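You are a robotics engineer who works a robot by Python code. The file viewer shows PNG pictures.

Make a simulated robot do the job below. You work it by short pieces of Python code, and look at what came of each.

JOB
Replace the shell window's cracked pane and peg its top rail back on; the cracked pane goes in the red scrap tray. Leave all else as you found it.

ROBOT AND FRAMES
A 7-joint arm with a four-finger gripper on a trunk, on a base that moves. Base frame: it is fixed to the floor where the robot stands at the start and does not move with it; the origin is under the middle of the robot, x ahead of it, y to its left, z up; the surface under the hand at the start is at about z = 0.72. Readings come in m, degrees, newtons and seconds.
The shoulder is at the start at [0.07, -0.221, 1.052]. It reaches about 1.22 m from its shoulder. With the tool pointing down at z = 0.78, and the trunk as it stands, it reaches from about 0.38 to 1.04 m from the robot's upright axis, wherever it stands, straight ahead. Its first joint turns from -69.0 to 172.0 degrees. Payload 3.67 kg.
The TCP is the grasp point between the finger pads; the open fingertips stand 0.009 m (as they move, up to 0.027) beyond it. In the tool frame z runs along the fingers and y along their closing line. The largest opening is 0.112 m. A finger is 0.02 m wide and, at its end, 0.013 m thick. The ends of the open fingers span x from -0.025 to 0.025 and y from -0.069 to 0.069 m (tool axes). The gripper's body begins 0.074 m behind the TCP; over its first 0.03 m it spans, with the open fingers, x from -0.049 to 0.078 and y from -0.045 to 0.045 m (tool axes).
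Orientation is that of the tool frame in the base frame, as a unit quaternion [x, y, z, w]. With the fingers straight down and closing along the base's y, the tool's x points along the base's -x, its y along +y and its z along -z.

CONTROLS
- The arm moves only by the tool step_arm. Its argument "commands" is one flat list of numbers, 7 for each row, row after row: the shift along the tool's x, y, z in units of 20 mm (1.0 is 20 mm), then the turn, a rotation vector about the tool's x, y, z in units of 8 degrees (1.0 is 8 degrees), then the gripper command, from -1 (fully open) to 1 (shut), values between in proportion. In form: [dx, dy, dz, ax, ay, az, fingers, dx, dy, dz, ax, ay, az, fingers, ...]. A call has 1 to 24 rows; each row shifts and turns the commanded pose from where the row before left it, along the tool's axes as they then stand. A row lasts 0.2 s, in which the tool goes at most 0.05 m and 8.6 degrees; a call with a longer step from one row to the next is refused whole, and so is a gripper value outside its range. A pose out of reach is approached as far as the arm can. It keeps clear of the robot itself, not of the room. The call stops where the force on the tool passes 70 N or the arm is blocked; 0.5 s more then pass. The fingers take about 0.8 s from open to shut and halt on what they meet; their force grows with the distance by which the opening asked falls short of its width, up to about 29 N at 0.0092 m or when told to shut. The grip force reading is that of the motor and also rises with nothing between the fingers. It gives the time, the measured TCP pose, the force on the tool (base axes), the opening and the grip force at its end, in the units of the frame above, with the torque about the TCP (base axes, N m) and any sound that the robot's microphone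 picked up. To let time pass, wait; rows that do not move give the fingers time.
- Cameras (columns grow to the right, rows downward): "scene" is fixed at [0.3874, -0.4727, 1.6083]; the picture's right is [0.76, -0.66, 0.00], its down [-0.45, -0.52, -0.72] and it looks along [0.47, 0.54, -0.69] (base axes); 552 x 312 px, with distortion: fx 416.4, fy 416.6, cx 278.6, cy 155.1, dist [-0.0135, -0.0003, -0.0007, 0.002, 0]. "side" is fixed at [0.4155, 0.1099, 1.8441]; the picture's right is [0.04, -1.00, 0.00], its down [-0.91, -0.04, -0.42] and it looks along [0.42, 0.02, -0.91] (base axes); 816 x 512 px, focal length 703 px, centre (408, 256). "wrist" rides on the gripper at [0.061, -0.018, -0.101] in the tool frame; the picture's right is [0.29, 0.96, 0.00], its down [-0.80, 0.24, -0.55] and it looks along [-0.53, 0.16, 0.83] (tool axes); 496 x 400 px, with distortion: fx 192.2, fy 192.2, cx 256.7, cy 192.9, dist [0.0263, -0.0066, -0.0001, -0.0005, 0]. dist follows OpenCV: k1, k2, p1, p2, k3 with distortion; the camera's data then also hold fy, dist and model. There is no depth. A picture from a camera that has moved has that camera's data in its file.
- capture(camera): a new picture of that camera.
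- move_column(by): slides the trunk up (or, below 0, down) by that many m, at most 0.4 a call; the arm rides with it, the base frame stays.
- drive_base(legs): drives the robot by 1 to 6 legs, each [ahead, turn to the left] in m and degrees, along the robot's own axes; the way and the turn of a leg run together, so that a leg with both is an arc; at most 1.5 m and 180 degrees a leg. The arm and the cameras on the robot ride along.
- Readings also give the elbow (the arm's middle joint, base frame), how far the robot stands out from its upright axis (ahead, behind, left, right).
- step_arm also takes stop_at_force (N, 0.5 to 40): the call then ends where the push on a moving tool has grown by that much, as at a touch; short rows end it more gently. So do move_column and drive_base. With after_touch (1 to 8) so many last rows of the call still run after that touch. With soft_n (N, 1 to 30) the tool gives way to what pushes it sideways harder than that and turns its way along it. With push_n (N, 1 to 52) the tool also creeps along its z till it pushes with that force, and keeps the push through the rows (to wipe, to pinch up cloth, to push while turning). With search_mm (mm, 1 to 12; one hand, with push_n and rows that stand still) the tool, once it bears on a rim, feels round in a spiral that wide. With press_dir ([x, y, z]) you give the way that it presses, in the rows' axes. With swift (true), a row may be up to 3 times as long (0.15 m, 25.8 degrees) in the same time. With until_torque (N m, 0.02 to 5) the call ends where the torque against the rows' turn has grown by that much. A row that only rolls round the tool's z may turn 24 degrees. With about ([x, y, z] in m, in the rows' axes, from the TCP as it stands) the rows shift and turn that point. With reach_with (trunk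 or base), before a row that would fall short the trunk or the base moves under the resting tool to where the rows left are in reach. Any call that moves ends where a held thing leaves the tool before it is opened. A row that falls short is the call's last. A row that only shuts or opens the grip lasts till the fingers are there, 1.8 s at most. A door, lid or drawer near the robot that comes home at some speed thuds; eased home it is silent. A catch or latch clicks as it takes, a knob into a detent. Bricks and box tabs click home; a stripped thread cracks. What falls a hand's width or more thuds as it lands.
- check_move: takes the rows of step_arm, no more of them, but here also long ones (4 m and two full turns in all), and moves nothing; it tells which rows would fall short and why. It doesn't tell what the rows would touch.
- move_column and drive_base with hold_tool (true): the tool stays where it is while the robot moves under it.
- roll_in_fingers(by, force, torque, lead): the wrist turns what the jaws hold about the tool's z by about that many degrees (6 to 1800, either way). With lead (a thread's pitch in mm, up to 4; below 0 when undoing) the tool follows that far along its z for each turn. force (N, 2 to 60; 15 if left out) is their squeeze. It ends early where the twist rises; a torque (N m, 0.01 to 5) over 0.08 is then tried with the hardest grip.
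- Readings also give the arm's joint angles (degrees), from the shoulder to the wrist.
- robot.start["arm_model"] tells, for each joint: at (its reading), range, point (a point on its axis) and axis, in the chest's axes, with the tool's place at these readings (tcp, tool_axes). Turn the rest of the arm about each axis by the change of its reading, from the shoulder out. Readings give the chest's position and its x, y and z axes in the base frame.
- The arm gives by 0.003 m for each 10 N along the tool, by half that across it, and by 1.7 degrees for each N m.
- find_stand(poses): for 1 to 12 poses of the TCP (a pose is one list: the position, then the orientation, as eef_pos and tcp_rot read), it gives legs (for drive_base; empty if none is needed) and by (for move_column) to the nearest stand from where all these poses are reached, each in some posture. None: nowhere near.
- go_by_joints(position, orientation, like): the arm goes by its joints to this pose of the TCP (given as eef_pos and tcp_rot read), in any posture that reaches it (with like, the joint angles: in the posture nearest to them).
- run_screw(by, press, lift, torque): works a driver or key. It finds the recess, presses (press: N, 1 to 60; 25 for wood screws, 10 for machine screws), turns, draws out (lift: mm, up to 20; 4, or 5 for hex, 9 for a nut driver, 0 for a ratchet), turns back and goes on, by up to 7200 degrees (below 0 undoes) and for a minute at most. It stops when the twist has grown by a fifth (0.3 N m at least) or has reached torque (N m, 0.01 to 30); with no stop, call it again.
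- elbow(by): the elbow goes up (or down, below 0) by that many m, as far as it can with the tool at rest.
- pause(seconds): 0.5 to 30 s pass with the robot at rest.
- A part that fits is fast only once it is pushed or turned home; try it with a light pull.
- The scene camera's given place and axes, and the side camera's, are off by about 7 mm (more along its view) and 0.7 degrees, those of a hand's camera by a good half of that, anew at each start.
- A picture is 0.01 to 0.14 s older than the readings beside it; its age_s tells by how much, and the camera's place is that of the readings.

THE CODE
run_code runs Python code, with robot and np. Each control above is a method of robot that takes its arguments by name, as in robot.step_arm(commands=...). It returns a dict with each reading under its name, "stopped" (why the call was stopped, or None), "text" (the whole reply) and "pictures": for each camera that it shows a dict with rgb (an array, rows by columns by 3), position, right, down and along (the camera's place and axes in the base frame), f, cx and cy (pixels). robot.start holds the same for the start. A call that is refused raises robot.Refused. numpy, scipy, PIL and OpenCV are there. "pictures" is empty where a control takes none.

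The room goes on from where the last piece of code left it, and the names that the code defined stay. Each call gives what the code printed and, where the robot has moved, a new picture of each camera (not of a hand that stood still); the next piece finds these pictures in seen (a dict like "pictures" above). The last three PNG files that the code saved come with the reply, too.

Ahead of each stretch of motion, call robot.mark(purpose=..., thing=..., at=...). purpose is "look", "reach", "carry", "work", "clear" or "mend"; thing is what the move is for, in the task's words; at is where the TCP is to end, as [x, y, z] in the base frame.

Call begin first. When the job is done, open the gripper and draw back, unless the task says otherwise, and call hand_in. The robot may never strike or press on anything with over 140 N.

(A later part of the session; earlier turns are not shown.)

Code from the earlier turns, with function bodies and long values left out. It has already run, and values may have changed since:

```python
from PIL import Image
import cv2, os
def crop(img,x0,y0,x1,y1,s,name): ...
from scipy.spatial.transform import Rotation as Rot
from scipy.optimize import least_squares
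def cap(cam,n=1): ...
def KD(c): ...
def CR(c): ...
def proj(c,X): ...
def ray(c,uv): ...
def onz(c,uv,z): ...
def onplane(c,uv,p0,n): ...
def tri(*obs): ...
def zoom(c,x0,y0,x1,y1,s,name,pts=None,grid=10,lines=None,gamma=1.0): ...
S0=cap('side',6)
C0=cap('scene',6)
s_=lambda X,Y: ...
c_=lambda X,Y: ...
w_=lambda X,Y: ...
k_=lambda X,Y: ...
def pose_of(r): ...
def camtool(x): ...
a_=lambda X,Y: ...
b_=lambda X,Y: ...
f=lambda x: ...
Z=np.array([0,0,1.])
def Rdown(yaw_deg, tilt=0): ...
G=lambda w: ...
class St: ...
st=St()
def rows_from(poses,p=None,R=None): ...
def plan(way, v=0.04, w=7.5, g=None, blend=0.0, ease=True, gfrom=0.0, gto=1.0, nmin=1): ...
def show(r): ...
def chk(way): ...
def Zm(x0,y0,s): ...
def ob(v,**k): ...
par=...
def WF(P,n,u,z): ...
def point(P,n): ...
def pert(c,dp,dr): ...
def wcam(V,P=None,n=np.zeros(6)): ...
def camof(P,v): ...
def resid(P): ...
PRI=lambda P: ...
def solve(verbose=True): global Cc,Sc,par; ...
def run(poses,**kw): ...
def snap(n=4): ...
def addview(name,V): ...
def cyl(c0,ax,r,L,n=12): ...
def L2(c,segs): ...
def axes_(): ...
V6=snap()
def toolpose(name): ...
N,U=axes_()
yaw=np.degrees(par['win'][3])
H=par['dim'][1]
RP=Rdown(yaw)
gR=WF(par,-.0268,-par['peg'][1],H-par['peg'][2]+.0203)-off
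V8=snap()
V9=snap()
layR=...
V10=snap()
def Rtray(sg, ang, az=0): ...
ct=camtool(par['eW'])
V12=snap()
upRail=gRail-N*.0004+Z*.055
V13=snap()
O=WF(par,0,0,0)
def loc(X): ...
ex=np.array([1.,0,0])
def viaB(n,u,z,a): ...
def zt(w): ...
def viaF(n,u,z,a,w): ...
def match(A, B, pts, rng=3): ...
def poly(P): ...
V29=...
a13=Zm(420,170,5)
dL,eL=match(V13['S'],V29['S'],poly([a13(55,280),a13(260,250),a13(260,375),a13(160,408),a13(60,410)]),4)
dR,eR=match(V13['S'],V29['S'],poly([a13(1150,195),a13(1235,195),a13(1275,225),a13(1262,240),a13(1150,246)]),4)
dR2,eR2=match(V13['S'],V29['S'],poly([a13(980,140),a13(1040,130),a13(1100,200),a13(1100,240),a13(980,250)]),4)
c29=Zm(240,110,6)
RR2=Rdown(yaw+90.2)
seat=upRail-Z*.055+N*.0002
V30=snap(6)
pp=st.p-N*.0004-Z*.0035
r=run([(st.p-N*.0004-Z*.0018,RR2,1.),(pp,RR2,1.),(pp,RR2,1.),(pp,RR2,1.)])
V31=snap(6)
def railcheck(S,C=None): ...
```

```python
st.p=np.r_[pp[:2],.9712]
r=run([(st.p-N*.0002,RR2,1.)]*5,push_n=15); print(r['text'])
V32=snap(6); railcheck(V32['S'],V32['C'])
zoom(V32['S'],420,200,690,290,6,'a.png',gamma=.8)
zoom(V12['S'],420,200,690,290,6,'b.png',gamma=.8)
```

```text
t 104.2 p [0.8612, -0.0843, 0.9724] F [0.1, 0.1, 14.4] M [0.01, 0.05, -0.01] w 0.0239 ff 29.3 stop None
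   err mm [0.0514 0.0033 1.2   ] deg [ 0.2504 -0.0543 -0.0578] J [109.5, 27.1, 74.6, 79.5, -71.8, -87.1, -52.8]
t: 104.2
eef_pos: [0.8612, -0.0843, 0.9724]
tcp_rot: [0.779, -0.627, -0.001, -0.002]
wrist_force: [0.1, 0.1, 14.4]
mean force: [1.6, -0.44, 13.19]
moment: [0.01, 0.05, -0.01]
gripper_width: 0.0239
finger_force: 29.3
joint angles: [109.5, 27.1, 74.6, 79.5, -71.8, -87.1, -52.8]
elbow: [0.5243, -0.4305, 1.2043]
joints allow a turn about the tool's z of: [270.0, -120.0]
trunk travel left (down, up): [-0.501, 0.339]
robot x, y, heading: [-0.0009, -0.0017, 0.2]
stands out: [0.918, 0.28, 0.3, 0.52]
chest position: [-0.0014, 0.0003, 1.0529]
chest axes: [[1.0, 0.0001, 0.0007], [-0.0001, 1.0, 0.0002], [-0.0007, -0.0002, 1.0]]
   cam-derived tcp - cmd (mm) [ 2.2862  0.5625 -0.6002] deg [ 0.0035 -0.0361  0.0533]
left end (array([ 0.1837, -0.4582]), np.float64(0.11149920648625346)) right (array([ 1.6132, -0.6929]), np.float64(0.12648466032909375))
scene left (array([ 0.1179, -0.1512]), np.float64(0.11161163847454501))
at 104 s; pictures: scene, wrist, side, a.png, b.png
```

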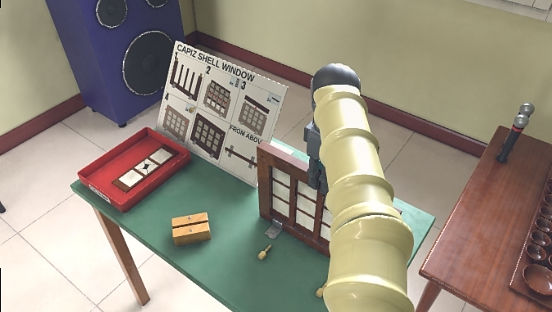

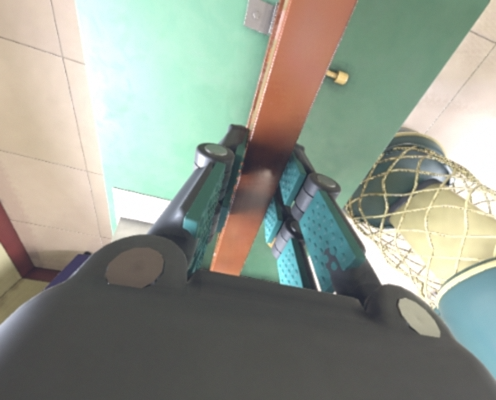

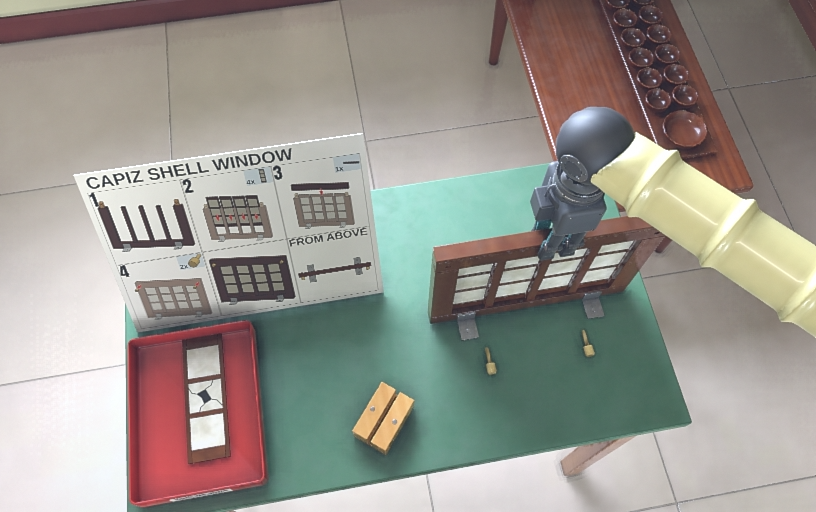

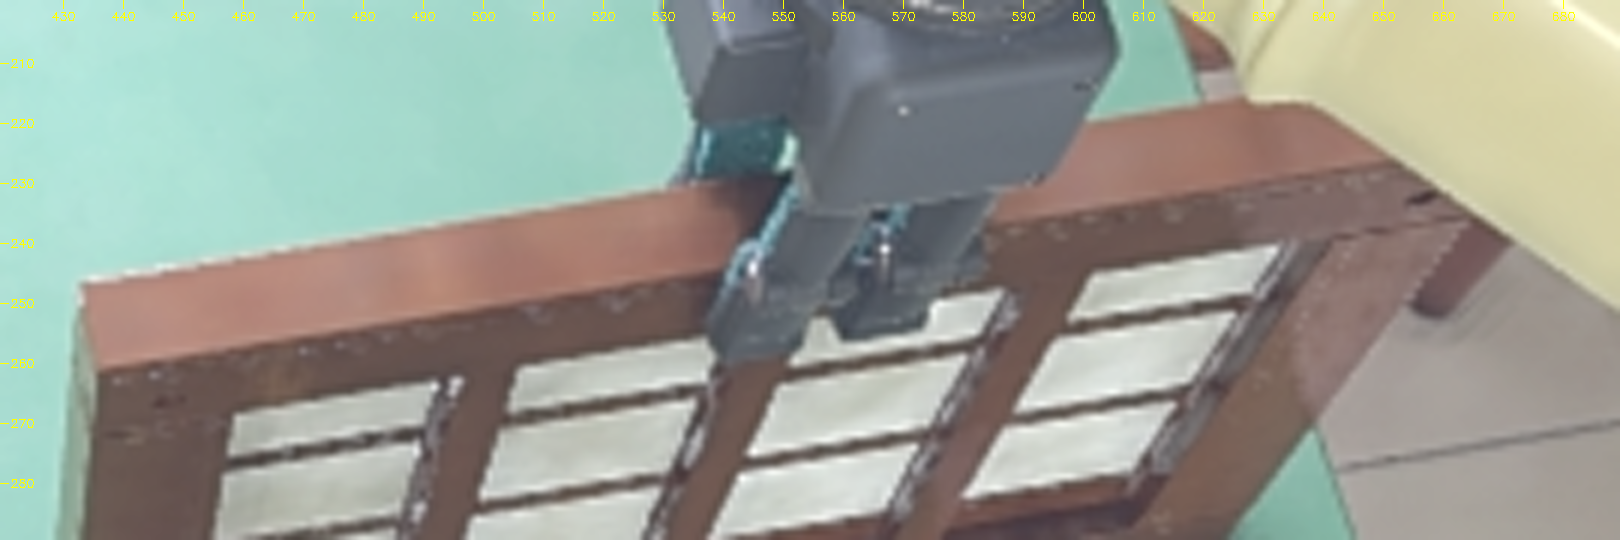

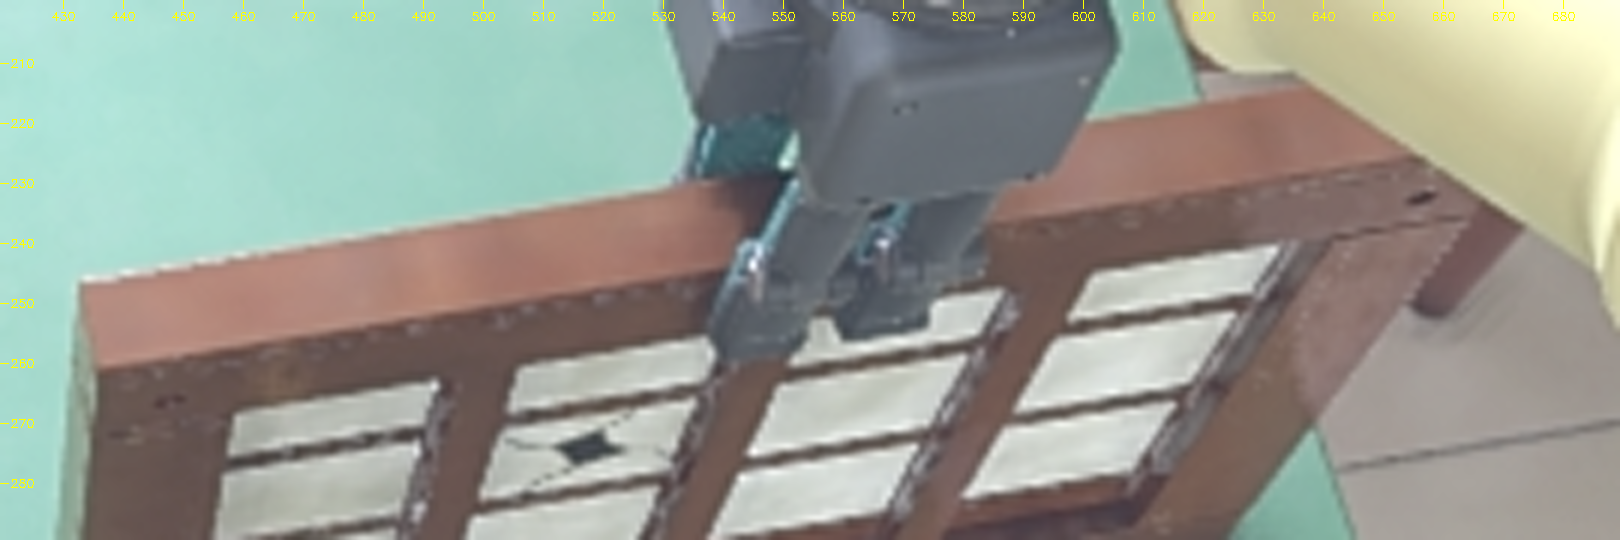

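```python
st.p=np.r_[pp[:2]-N[:2]*.0002,.9680]; st.R=RR2.copy(); p_=st.p.copy()
robot.mark(purpose='clear',thing='top rail: let go',at=list(p_+Z*.06))
r=run([(p_+Z*.003,RR2,G(.028)),(p_+Z*.004,RR2,G(.042))])
dz=st.mp[2]-st.p[2]; print('dz',dz)
if abs(dz)>.0015: st.p[2]+=dz
pickR=layR-U*.0068
robot.mark(purpose='reach',thing='right peg',at=list(pickR))
ps=plan([(st.p+Z*.062,RR2),(WF(par,-.10,-.03,H+.05),Rdown(yaw+55)),(pickR+Z*.09,Rdown(yaw+3)),(pickR+Z*.022,RP)],v=.04,blend=.028,g=G(.04))
print([tuple(np.round(loc(p),3)[[0,2]].tolist()) for p,_,_ in ps])
res=robot.check_move(commands=rows_from(ps)); print(len(ps),res['text'])
if 'every row is in reach' in res['text']:
    r=run(ps); print(r['elbow'])
    V33=snap(6); railcheck(V33['S'])
    zoom(V33['W'],205,130,315,250,9,'a.png',gamma=.7,lines=L2(ct,cyl(np.array([-.010,0,.0425]),[-1,0,0],.0077,.016)[:0]))
```

```text
t 104.9 p [0.8613, -0.0847, 0.9679] F [0.3, -0.6, 0.5] M [-0.01, 0.0, 0.03] w 0.0415 ff 0.0 stop None
   err mm [ 0.1514 -0.3967 -4.1   ] deg [ 0.2504 -0.0543 -0.0578] J [109.6, 27.2, 74.3, 79.8, -71.8, -86.8, -52.6]
dz -0.0040999999999999925
[(0.01, 0.267), (0.007, 0.3), (-0.009, 0.309), (-0.031, 0.307), (-0.053, 0.306), (-0.075, 0.304), (-0.094, 0.3), (-0.102, 0.281), (-0.104, 0.256), (-0.106, 0.231), (-0.108, 0.206), (-0.11, 0.181), (-0.112, 0.156), (-0.114, 0.13), (-0.115, 0.099), (-0.115, 0.062), (-0.115, 0.05)]
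17 every row is in reach
t 108.6 p [0.7565, -0.1878, 0.7689] F [0.7, 0.4, -0.9] M [-0.01, 0.0, -0.01] w 0.0404 ff 0.1 stop None
   err mm [ 1.3271 -2.0136 -1.1   ] deg [-0.1505  0.3298 -0.0241] J [107.8, 40.3, 58.2, 101.3, -79.7, -68.5, 43.0]
[0.471, -0.5352, 1.1628]
   cam-derived tcp - cmd (mm) [ 1.9181 -4.199   0.475 ] deg [-0.1302  0.3675 -0.039 ]
left end (array([ 0.1771, -0.4514]), np.float64(0.114987965493781)) right (array([-0.5163, -0.3647]), np.float64(0.13539781134549778))
at 109 s; pictures: scene, wrist, side, a.png
```

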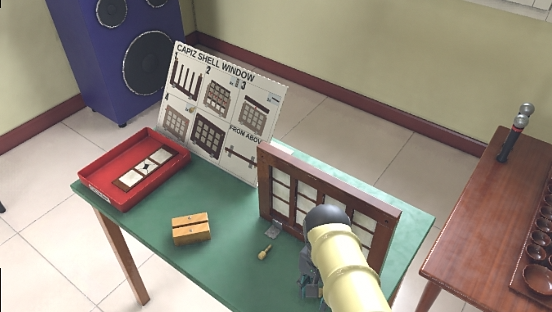

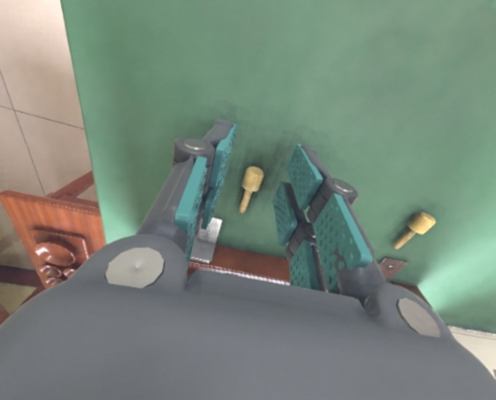

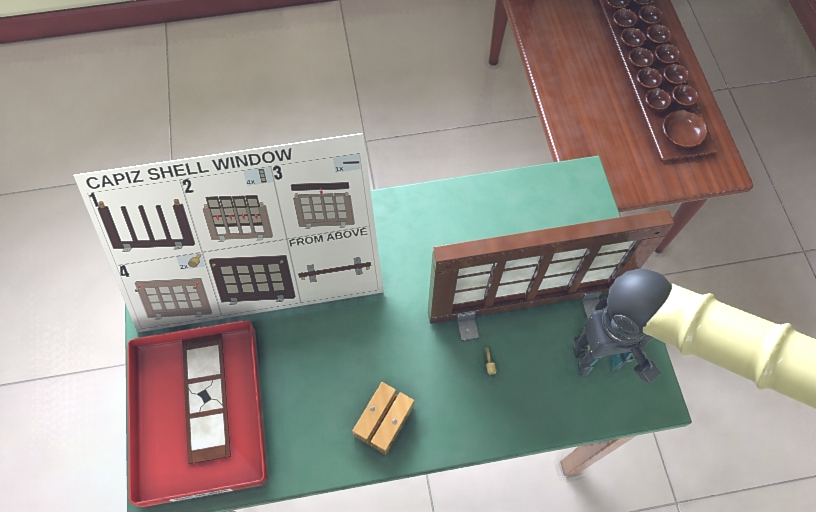

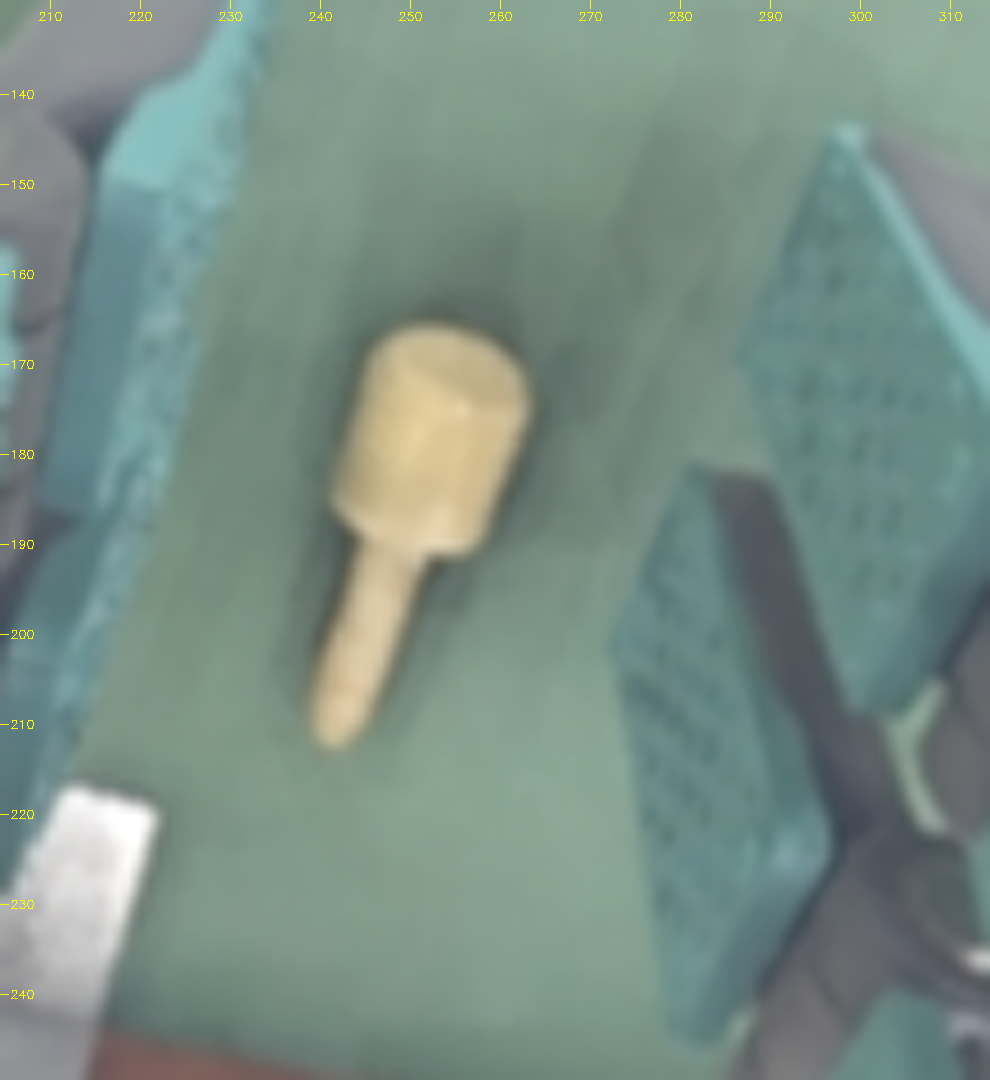

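```python
from scipy.spatial import ConvexHull
def pegpolys(c,x,y,z,psi,dims,pitch=0):
    Rh,Lh,rs,ls,lt,rt=dims
    ax=np.array([-np.cos(psi)*np.cos(pitch),-np.sin(psi)*np.cos(pitch),np.sin(pitch)]); a=np.cross(ax,[0,0,1.]); a/=np.linalg.norm(a); b=np.cross(ax,a)
    th=np.linspace(0,2*np.pi,24,endpoint=False); ring=lambda s,r:np.array([x,y,z])+ax*s+r*(np.outer(np.cos(th),a)+np.outer(np.sin(th),b))
    out=[]
    for P in(np.r_[ring(-Lh,Rh),ring(0,Rh)],np.r_[ring(0,rs),ring(ls-lt,rs),ring(ls,rt)]):
        uv=proj(c,P); out.append(uv[ConvexHull(uv).vertices])
    return out
def sdf(poly,P):
    e=np.roll(poly,-1,0)-poly; n=np.c_[e[:,1],-e[:,0]]; n/=np.linalg.norm(n,axis=1)[:,None]
    return ((P[:,None,:]-poly[None])*n[None]).sum(2).max(1)
def pegfit(W,x0,dims,free_dims=False,z=None):
    I=W['rgbf']; s=(I[...,0]-I[...,1])/(I.sum(2)/3+10)
    vv,uu=np.mgrid[140:250,215:285]; P=np.c_[uu.ravel(),vv.ravel()].astype(float); s=s[140:250,215:285].ravel()
    x=np.array(x0,float); d=np.array(dims,float)
    for it,wd in enumerate((2.,1.,.6)):
        D=np.min([sdf(p,P) for p in pegpolys(ct,x[0],x[1],z,x[2],d)],0); m=D<(6 if it==0 else 3)
        lum=(I[140:250,215:285,0]-I[140:250,215:285,1]).ravel()
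        bg=np.median(lum[m&(D>1.5)]); fg=np.percentile(lum[m&(D<0)],60); t=np.clip((lum[m]-bg)/(fg-bg),0,1)
        def f(q):
            dd=q[3:]/1000 if free_dims else d
            D=np.min([sdf(p,P[m]) for p in pegpolys(ct,q[0]/1000,q[1]/1000,z,np.radians(q[2]),dd)],0)
            return 1/(1+np.exp(D/wd))-t
        q0=np.r_[x[:2]*1000,np.degrees(x[2])]; q0=np.r_[q0,d*1000] if free_dims else q0
        so=least_squares(f,q0+.01,diff_step=None); q=so.x; x=np.r_[q[:2]/1000,np.radians(q[2])]
        if free_dims: d=q[3:]/1000
    return x,d,np.sqrt(np.mean(so.fun**2))
dims=[.0077,.016,.0035,.027,.005,.002]
x6,d6,e=pegfit(V6['W'],[-.026,-.002,0],dims,True,.020); print(x6[:2],np.degrees(x6[2]),d6,e)
x10,d10,e=pegfit(V10['W'],[-.027,-.007,0],d6,False,.0195); print(x10[:2],np.degrees(x10[2]),e)
zz=.0195+(V33['pc'][2]+V33['p'][2]-V10['pc'][2]-V10['p'][2])/2; print(zz)
for z in(zz-.001,zz,zz+.001):
    x33,_,e=pegfit(V33['W'],[-.026,.002,0],d6,False,z); print(z,x33[:2],np.degrees(x33[2]),e)
x33,_,e=pegfit(V33['W'],[-.026,.002,0],d6,False,zz)
ln=[(p[i-1],p[i]) for p in pegpolys(ct,x33[0],x33[1],zz,x33[2],d6) for i in range(len(p))]
zoom(V33['W'],225,155,280,220,14,'a.png',gamma=.7,lines=ln)
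```

```text
[-0.0249 -0.0019] 0.8250847602998238 [0.0067 0.0156 0.0032 0.0268 0.0053 0.0019] 0.09196520442596742
[-0.0253 -0.0073] 1.3028210937450468 0.10925671040903497
0.04158026875844438
0.04058026875844438 [-0.0253  0.0015] 0.7979299673464221 0.08556309840714212
0.04158026875844438 [-0.0259  0.0016] 0.8207485798609504 0.09029454279996138
0.04258026875844438 [-0.0264  0.0018] 0.8449804001237006 0.09636441309372945
at 109 s; pictures: a.png
```

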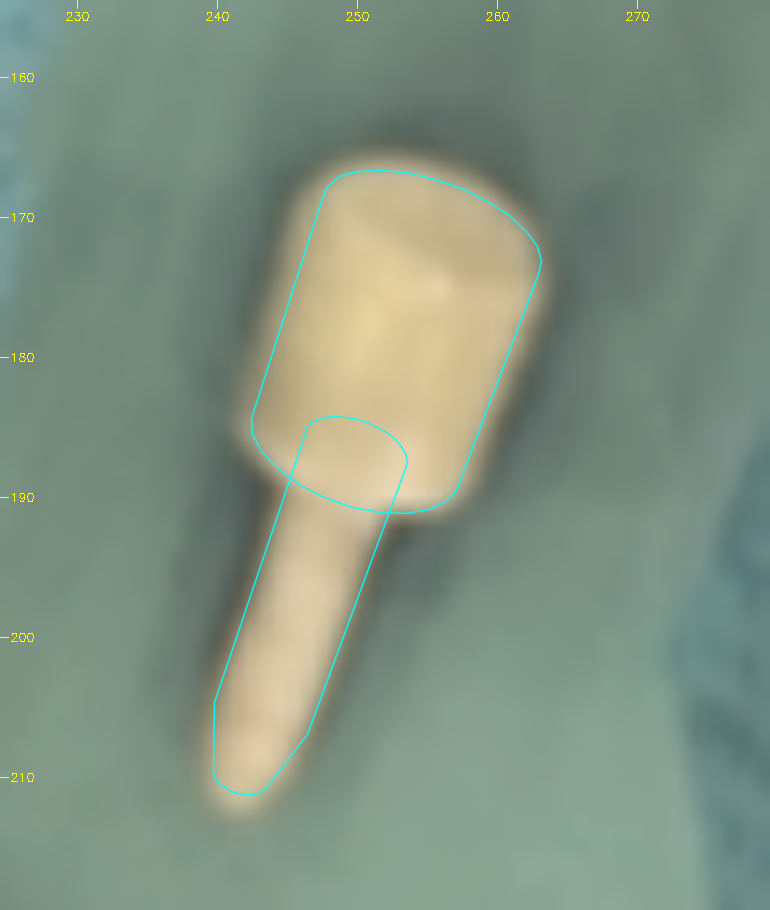

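```python
pk=st.p+RP[:,1]*x33[1]+RP[:,0]*(x33[0]+.0259)-Z*(zz-.0198)
print(pk-layR)
r=run(plan([(pk+Z*.008,RP),(pk,RP)],v=.01,g=G(.026),blend=.004))
r=run([(pk,RP,G(.018)),(pk,RP,G(.012)),(pk,RP,1.),(pk,RP,1.)]); print(r.get('mean force'))
V34=snap(4)
zoom(V34['W'],200,130,310,250,9,'a.png',gamma=.6)
```

```text
[ 0.001  -0.005   0.0002]
t 110.4 p [0.7561, -0.1849, 0.7478] F [-0.3, 0.7, 0.3] M [0.0, 0.01, 0.0] w 0.0266 ff 0.0 stop None
   err mm [ 1.3179 -0.7159 -0.4197] deg [-0.0244  0.228  -0.0241] J [106.8, 39.7, 57.5, 101.1, -80.4, -66.9, 43.5]
t 111.8 p [0.7557, -0.1846, 0.7474] F [0.7, 0.6, -0.4] M [0.0, -0.02, -0.01] w 0.0146 ff 28.9 stop None
   err mm [ 0.9179 -0.4159 -0.8197] deg [-0.114  -0.0122 -0.0241] J [106.9, 39.7, 57.2, 101.4, -80.9, -66.7, 43.9]
[0.16, 0.07, 0.11]
   cam-derived tcp - cmd (mm) [ 1.1406  0.1984 -0.7771] deg [-0.2524 -0.0775 -0.1261]
at 112 s; pictures: scene, wrist, side, a.png
```

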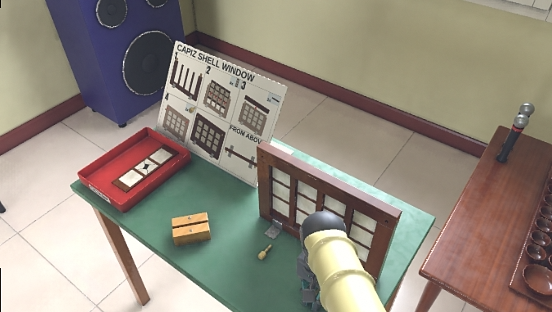

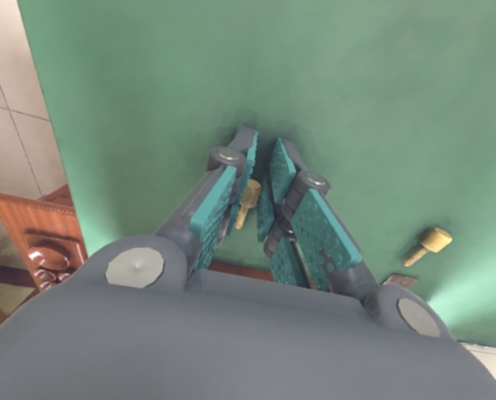

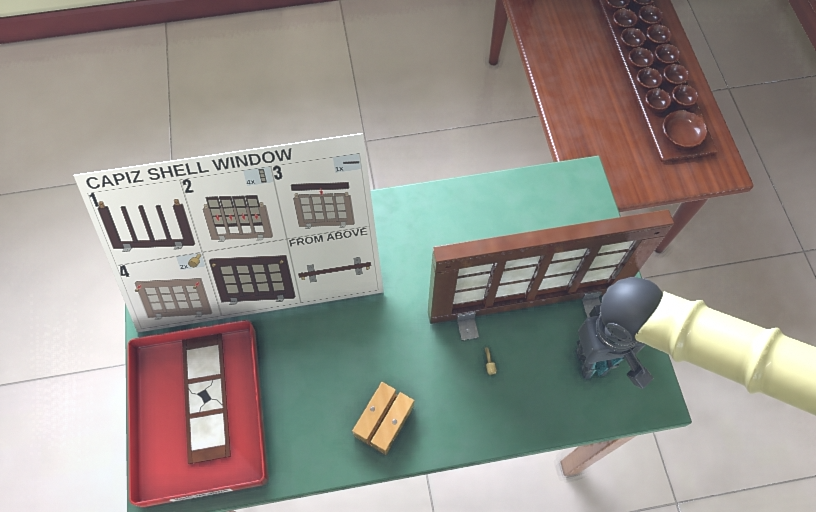

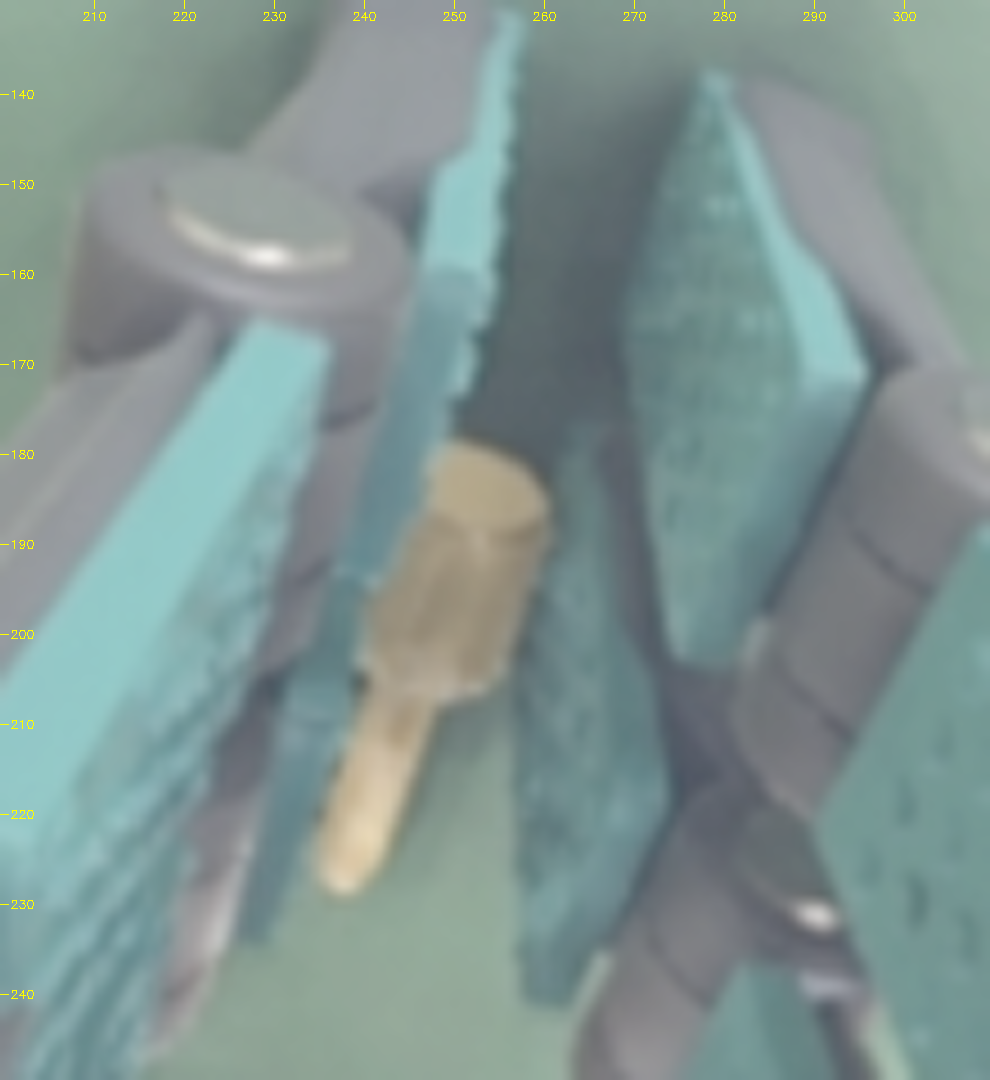

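```python
preR=gR-N*.042
robot.mark(purpose='carry',thing='right peg: to its hole in the top rail',at=list(preR))
r=run(plan([(pk+Z*.06,RP),(preR-N*.025-Z*.012,RP),(preR,RP)],v=.035,blend=.025))
V35=snap(8)
def side_by_side(A,B,box,s,name,gamma=.6):
    zoom(A,*box,s,'_1.png',gamma=gamma); zoom(B,*box,s,'_2.png',gamma=gamma)
    a=np.array(Image.open('_1.png'));b=np.array(Image.open('_2.png')); os.remove('_1.png');os.remove('_2.png'); Image.fromarray(np.hstack([a,b])).save(name)
side_by_side(V9['W'],V35['W'],(215,175,275,265),13,'a.png')
side_by_side(V9['W'],V35['W'],(0,60,496,300),2,'b.png',.9)
```

```text
t 114.2 p [0.8146, -0.2503, 0.9681] F [0.0, 0.4, 0.2] M [-0.03, -0.04, 0.02] w 0.0146 ff 28.7 stop None
   err mm [-0.727  -0.2556 -0.691 ] deg [ 0.      0.     -0.0241] J [118.6, 42.0, 62.8, 90.4, -69.2, -83.1, 29.9]
   cam-derived tcp - cmd (mm) [ 0.1183 -1.5781 -1.3229] deg [ 0.0511 -0.0419 -0.0975]
at 114 s; pictures: scene, wrist, side, a.png, b.png
```

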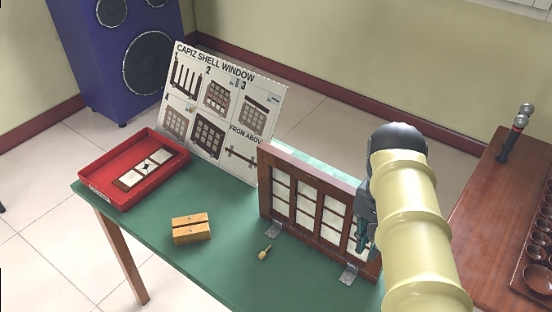

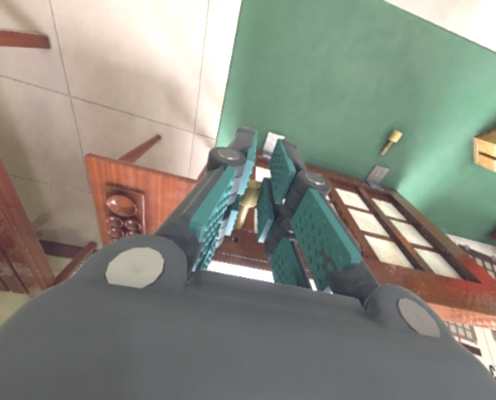

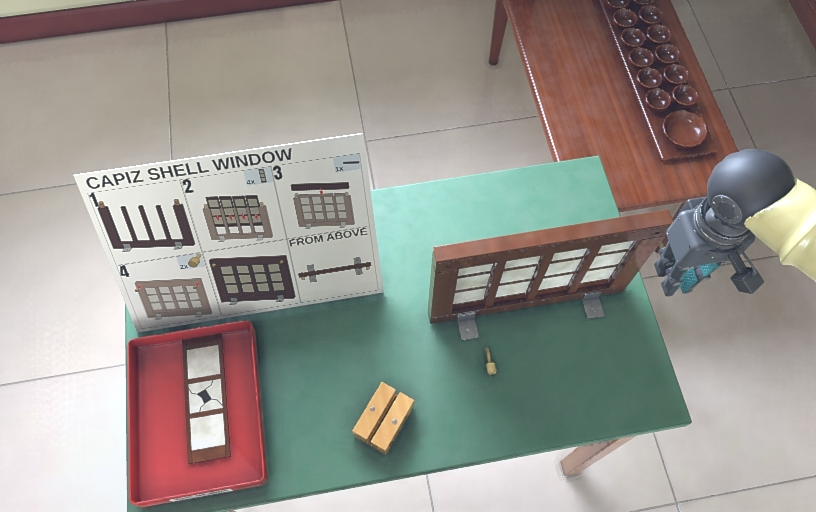

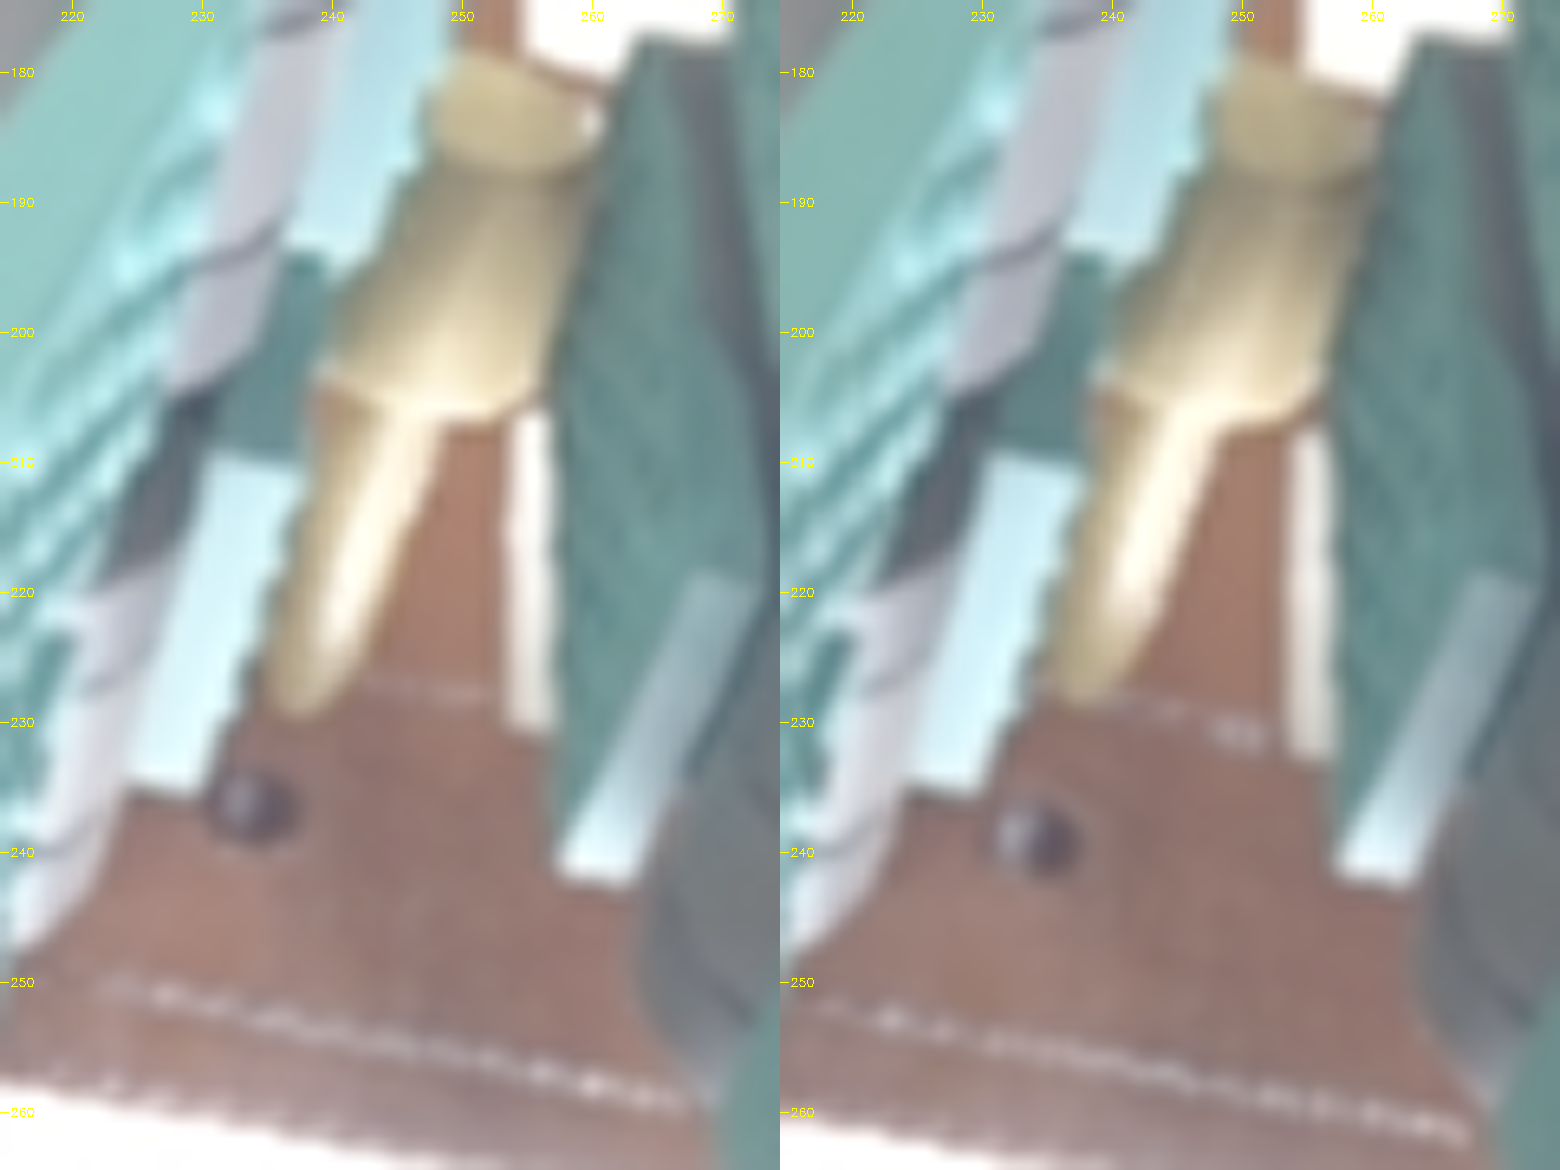

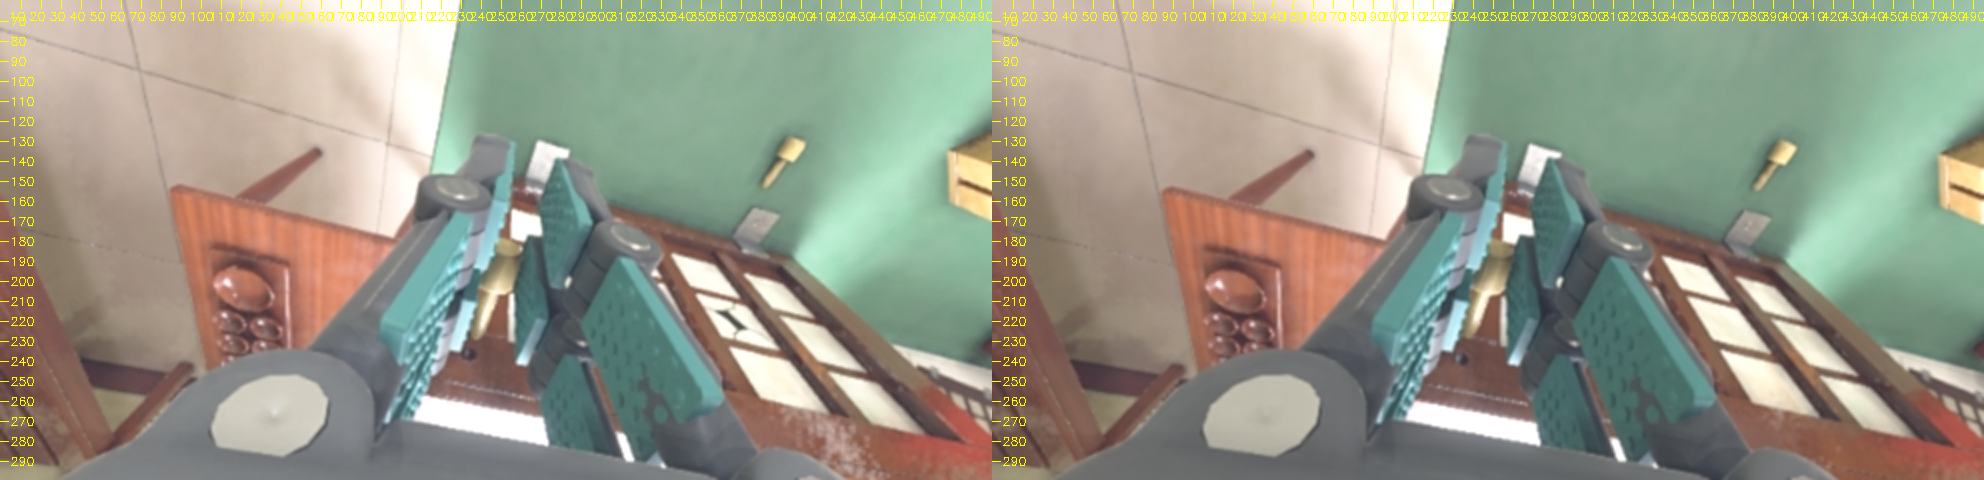

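```python
def relpose(VA,VB,feats,hw=7):
    # feats: (uv in A, plane) ; returns B's tool pose against A's
    cA=wcam(VA); X=[];uvB=[]
    for uv,pl in feats:
        P={'win':lambda:onplane(cA,uv,O+N*.008,N),'face':lambda:onplane(cA,uv,O,N),'tab':lambda:onz(cA,uv,.722),'floor':lambda:onz(cA,uv,0),'blk':lambda:onz(cA,uv,.755),'t2':lambda:onz(cA,uv,.6)}[pl]()
        pts=poly([(uv[0]-hw,uv[1]-hw),(uv[0]+hw,uv[1]-hw),(uv[0]+hw,uv[1]+hw),(uv[0]-hw,uv[1]+hw)])
        s,e=match(VA['W'],VB['W'],pts,4); X.append(P); uvB.append(np.array(uv)+s)
    X=np.array(X);uvB=np.array(uvB); tA=cA['position']-CR(cA).T@CR(ct)@ct['position']
    def cam(q):
        Rr=Rot.from_rotvec(np.radians(q[3:])).as_matrix(); d=dict(cA); d['position']=tA+Rr@(cA['position']-tA)+(q[0]*N+q[1]*U+q[2]*Z)/1000
        d['right'],d['down'],d['along']=CR(cA)@Rr.T; return d
    s=least_squares(lambda q:(proj(cam(q),X)-uvB).ravel(),np.zeros(6)+.01,loss='soft_l1',f_scale=.25)
    sd=np.sqrt(np.diag(np.linalg.inv(s.jac.T@s.jac)))*np.sqrt(np.mean(s.fun**2))
    print('dN,dU,dZ mm',s.x[:3],'+-',sd[:3],'rot deg',s.x[3:],'res',np.round(s.fun,1)); return s.x,cam(s.x)
fR=[((393,138),'tab'),((383,166),'tab'),((478,155),'blk'),((356,188),'win'),((371,235),'win'),((385,262),'win'),((417,248),'win'),((440,273),'win'),((397,216),'win'),((70,95),'floor'),((159,137),'floor'),((89,156),'t2'),((47,40),'floor'),((122,205),'t2'),((391,191),'face'),((463,272),'face')]
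q35,c35=relpose(V9,V35,fR)
print('hand in side view',match(V9['S'],V35['S'],poly([(660,240),(690,240),(690,295),(660,295)])))
print('hole',match(V9['W'],V35['W'],poly([(231,233),(239,233),(239,242),(230,242)])),'tip',match(V9['W'],V35['W'],poly([(236,220),(245,220),(242,231),(235,231)])))
def holepos(c,uv,dn=0): return loc(onplane(c,uv,O+N*dn,N))
def tipof(c,uv,xt): 
    Rt=CR(c).T@CR(ct); t=c['position']-Rt@ct['position']; return loc(t+Rt@onplane(ct,uv,[xt,0,0],ex))
print('V9 hole',holepos(wcam(V9),(233.8,236.6)),'tip',tipof(wcam(V9),(237.6,227.6),-.0525))
print('now hole',holepos(c35,(234.1,239.1),.0006),'tip',tipof(c35,(237.6,227.1),-.0528))
```

```text
dN,dU,dZ mm [-1.2996 -0.3396 -0.7404] +- [0.2104 0.2627 0.1466] rot deg [-0.128   0.2111  0.0905] res [ 0.2 -0.1 -0.  -0.  -0.3 -0.3  0.2  0.3  0.   0.  -0.2 -0.1  0.   0.  -0.1 -0.2  0.1  0.1 -0.   0.1 -0.  -0.1 -0.   0.1  0.1 -0.1 -0.1  0.2  0.3  0.1  0.1
  0.2]
hand in side view (array([0.7031, 1.143 ]), np.float64(0.23030442470254292))
hole (array([0.3823, 2.8665]), np.float64(0.7221496042497263)) tip (array([ 0.9468, -2.7008]), np.float64(0.17587467477989954))
V9 hole [ 0.     -0.1551  0.228 ] tip [-0.0155 -0.1551  0.2321]
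now hole [ 0.0006 -0.1546  0.2279] tip [-0.0166 -0.1554  0.2302]
at 114 s; pictures: none, as the robot has not moved
```

```python
homeR=gR+U*.0006+Z*.0009+N*.0015
robot.mark(purpose='work',thing='right peg: push it home',at=list(homeR))
r=run(plan([(homeR-N*.036,RP),(homeR-N*.010,RP)],v=.0022,ease=False),stop_at_force=5)
print(loc(st.mp),loc(V8['p']))
V36=snap(4)
side_by_side(V8['W'],V36['W'],(215,165,275,255),11,'a.png')
```

```text
t 117.8 p [0.848, -0.2428, 0.9694] F [0.6, -0.6, -1.8] M [-0.04, 0.03, 0.02] w 0.0146 ff 28.8 stop None
   err mm [ 0.0561 -0.4204 -0.291 ] deg [-0.0122  0.114  -0.0241] J [117.1, 38.5, 63.2, 84.3, -68.2, -83.7, 27.4]
[-0.0363 -0.1521  0.2497] [-0.027  -0.1533  0.2488]
   cam-derived tcp - cmd (mm) [ 0.9152 -1.4114 -0.7465] deg [-0.0452  0.0324  0.0064]
at 118 s; pictures: scene, wrist, side, a.png
```

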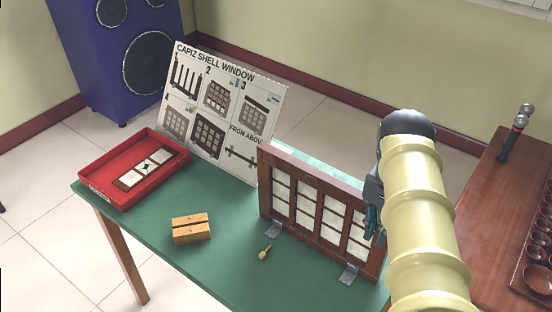

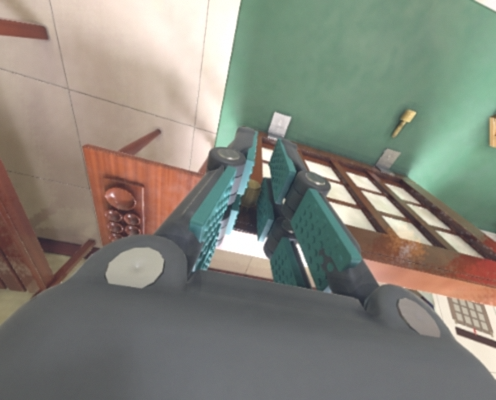

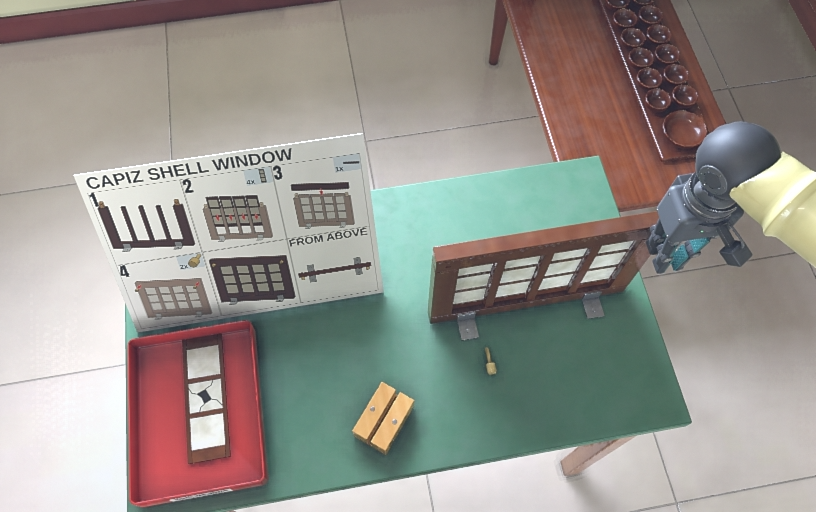

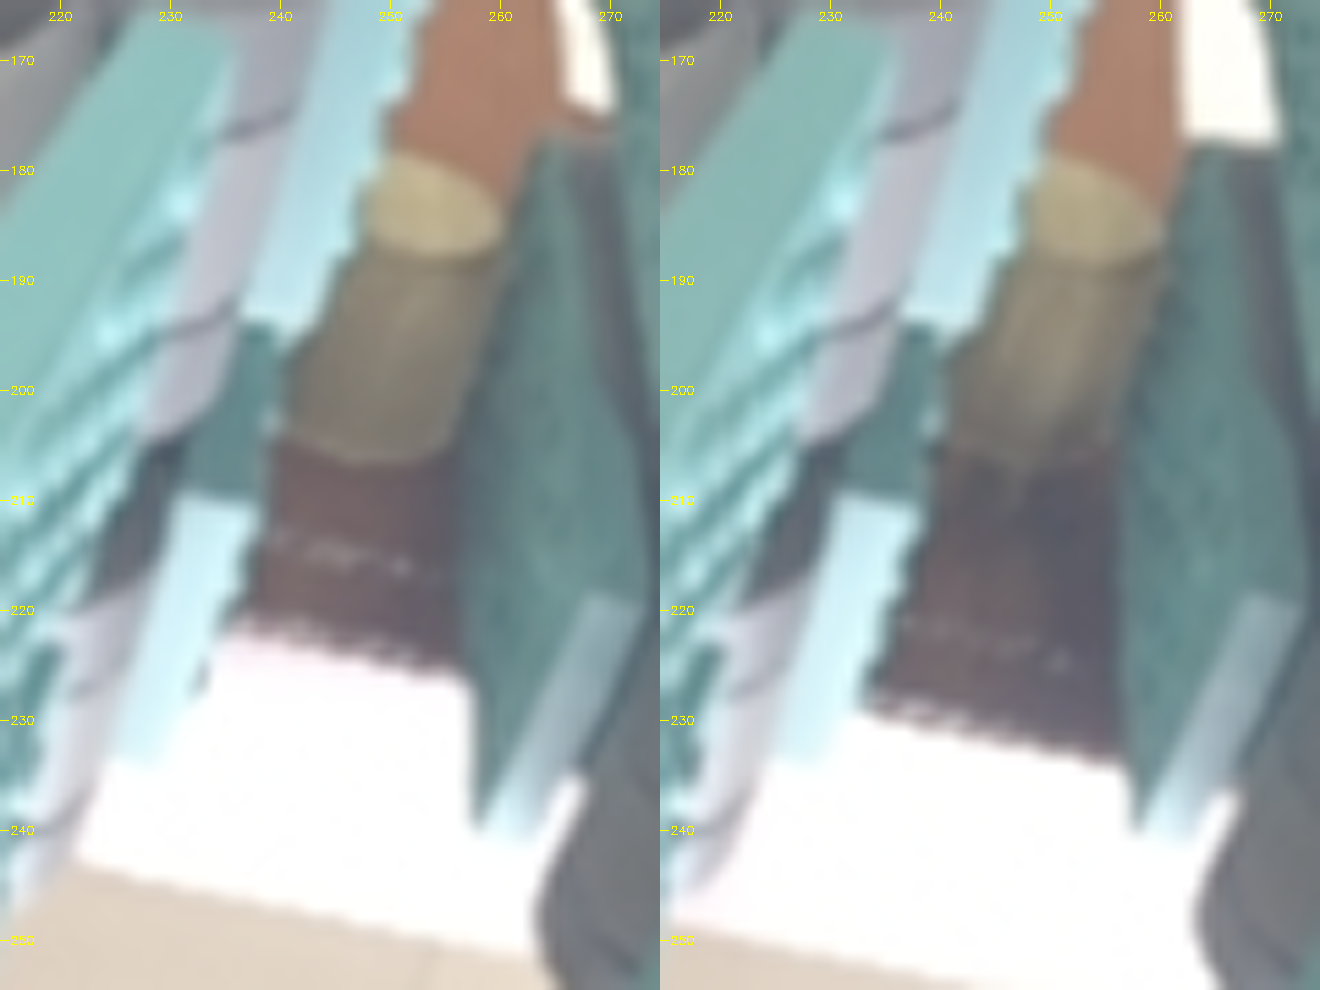

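```python
homeR=homeR-Z*.0005
r=run(plan([(homeR-N*.008,RP),(homeR+N*.005,RP)],v=.0012,ease=False),stop_at_force=18)
print(r['text']); print(loc(st.mp),loc(V8['p']))
V37=snap(6)
side_by_side(V8['W'],V37['W'],(215,165,275,255),11,'a.png')
```

```text
t 121.1 p [0.8578, -0.2397, 0.9694] F [-5.4, -2.1, 1.1] M [-0.03, 0.04, -0.05] w 0.0146 ff 29.3 stop stopped in row 13: the force on the tool changed by as much as was asked; the commanded pose now lies on the row's line, as far along as the tool got
   err mm [-4.8052 -0.4898  0.209 ] deg [-0.187   0.6716  0.0899] J [116.0, 37.4, 63.9, 82.1, -68.2, -84.6, 26.5]
t: 121.1
eef_pos: [0.8578, -0.2397, 0.9694]
tcp_rot: [-0.107, 0.994, -0.001, -0.006]
wrist_force: [-5.4, -2.1, 1.1]
moment: [-0.03, 0.04, -0.05]
gripper_width: 0.0146
finger_force: 29.3
joint angles: [116.0, 37.4, 63.9, 82.1, -68.2, -84.6, 26.5]
elbow: [0.4682, -0.5127, 1.2289]
joints allow a turn about the tool's z of: [200.0, -200.0]
trunk travel left (down, up): [-0.502, 0.338]
robot x, y, heading: [-0.0008, -0.0017, 0.2]
stands out: [0.918, 0.28, 0.3, 0.609]
chest position: [-0.001, -0.0001, 1.0544]
chest axes: [[1.0, 0.0004, 0.0002], [-0.0004, 1.0, 0.0007], [-0.0002, -0.0007, 1.0]]
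stopped in row 13: the force on the tool changed by as much as was asked; the commanded pose now lies on the row's line, as far along as the tool got
[-0.0261 -0.1512  0.2497] [-0.027  -0.1533  0.2488]
   cam-derived tcp - cmd (mm) [ 2.146  -1.3219  0.218 ] deg [-0.113  -0.1294 -0.0623]
at 121 s; pictures: scene, wrist, side, a.png
```

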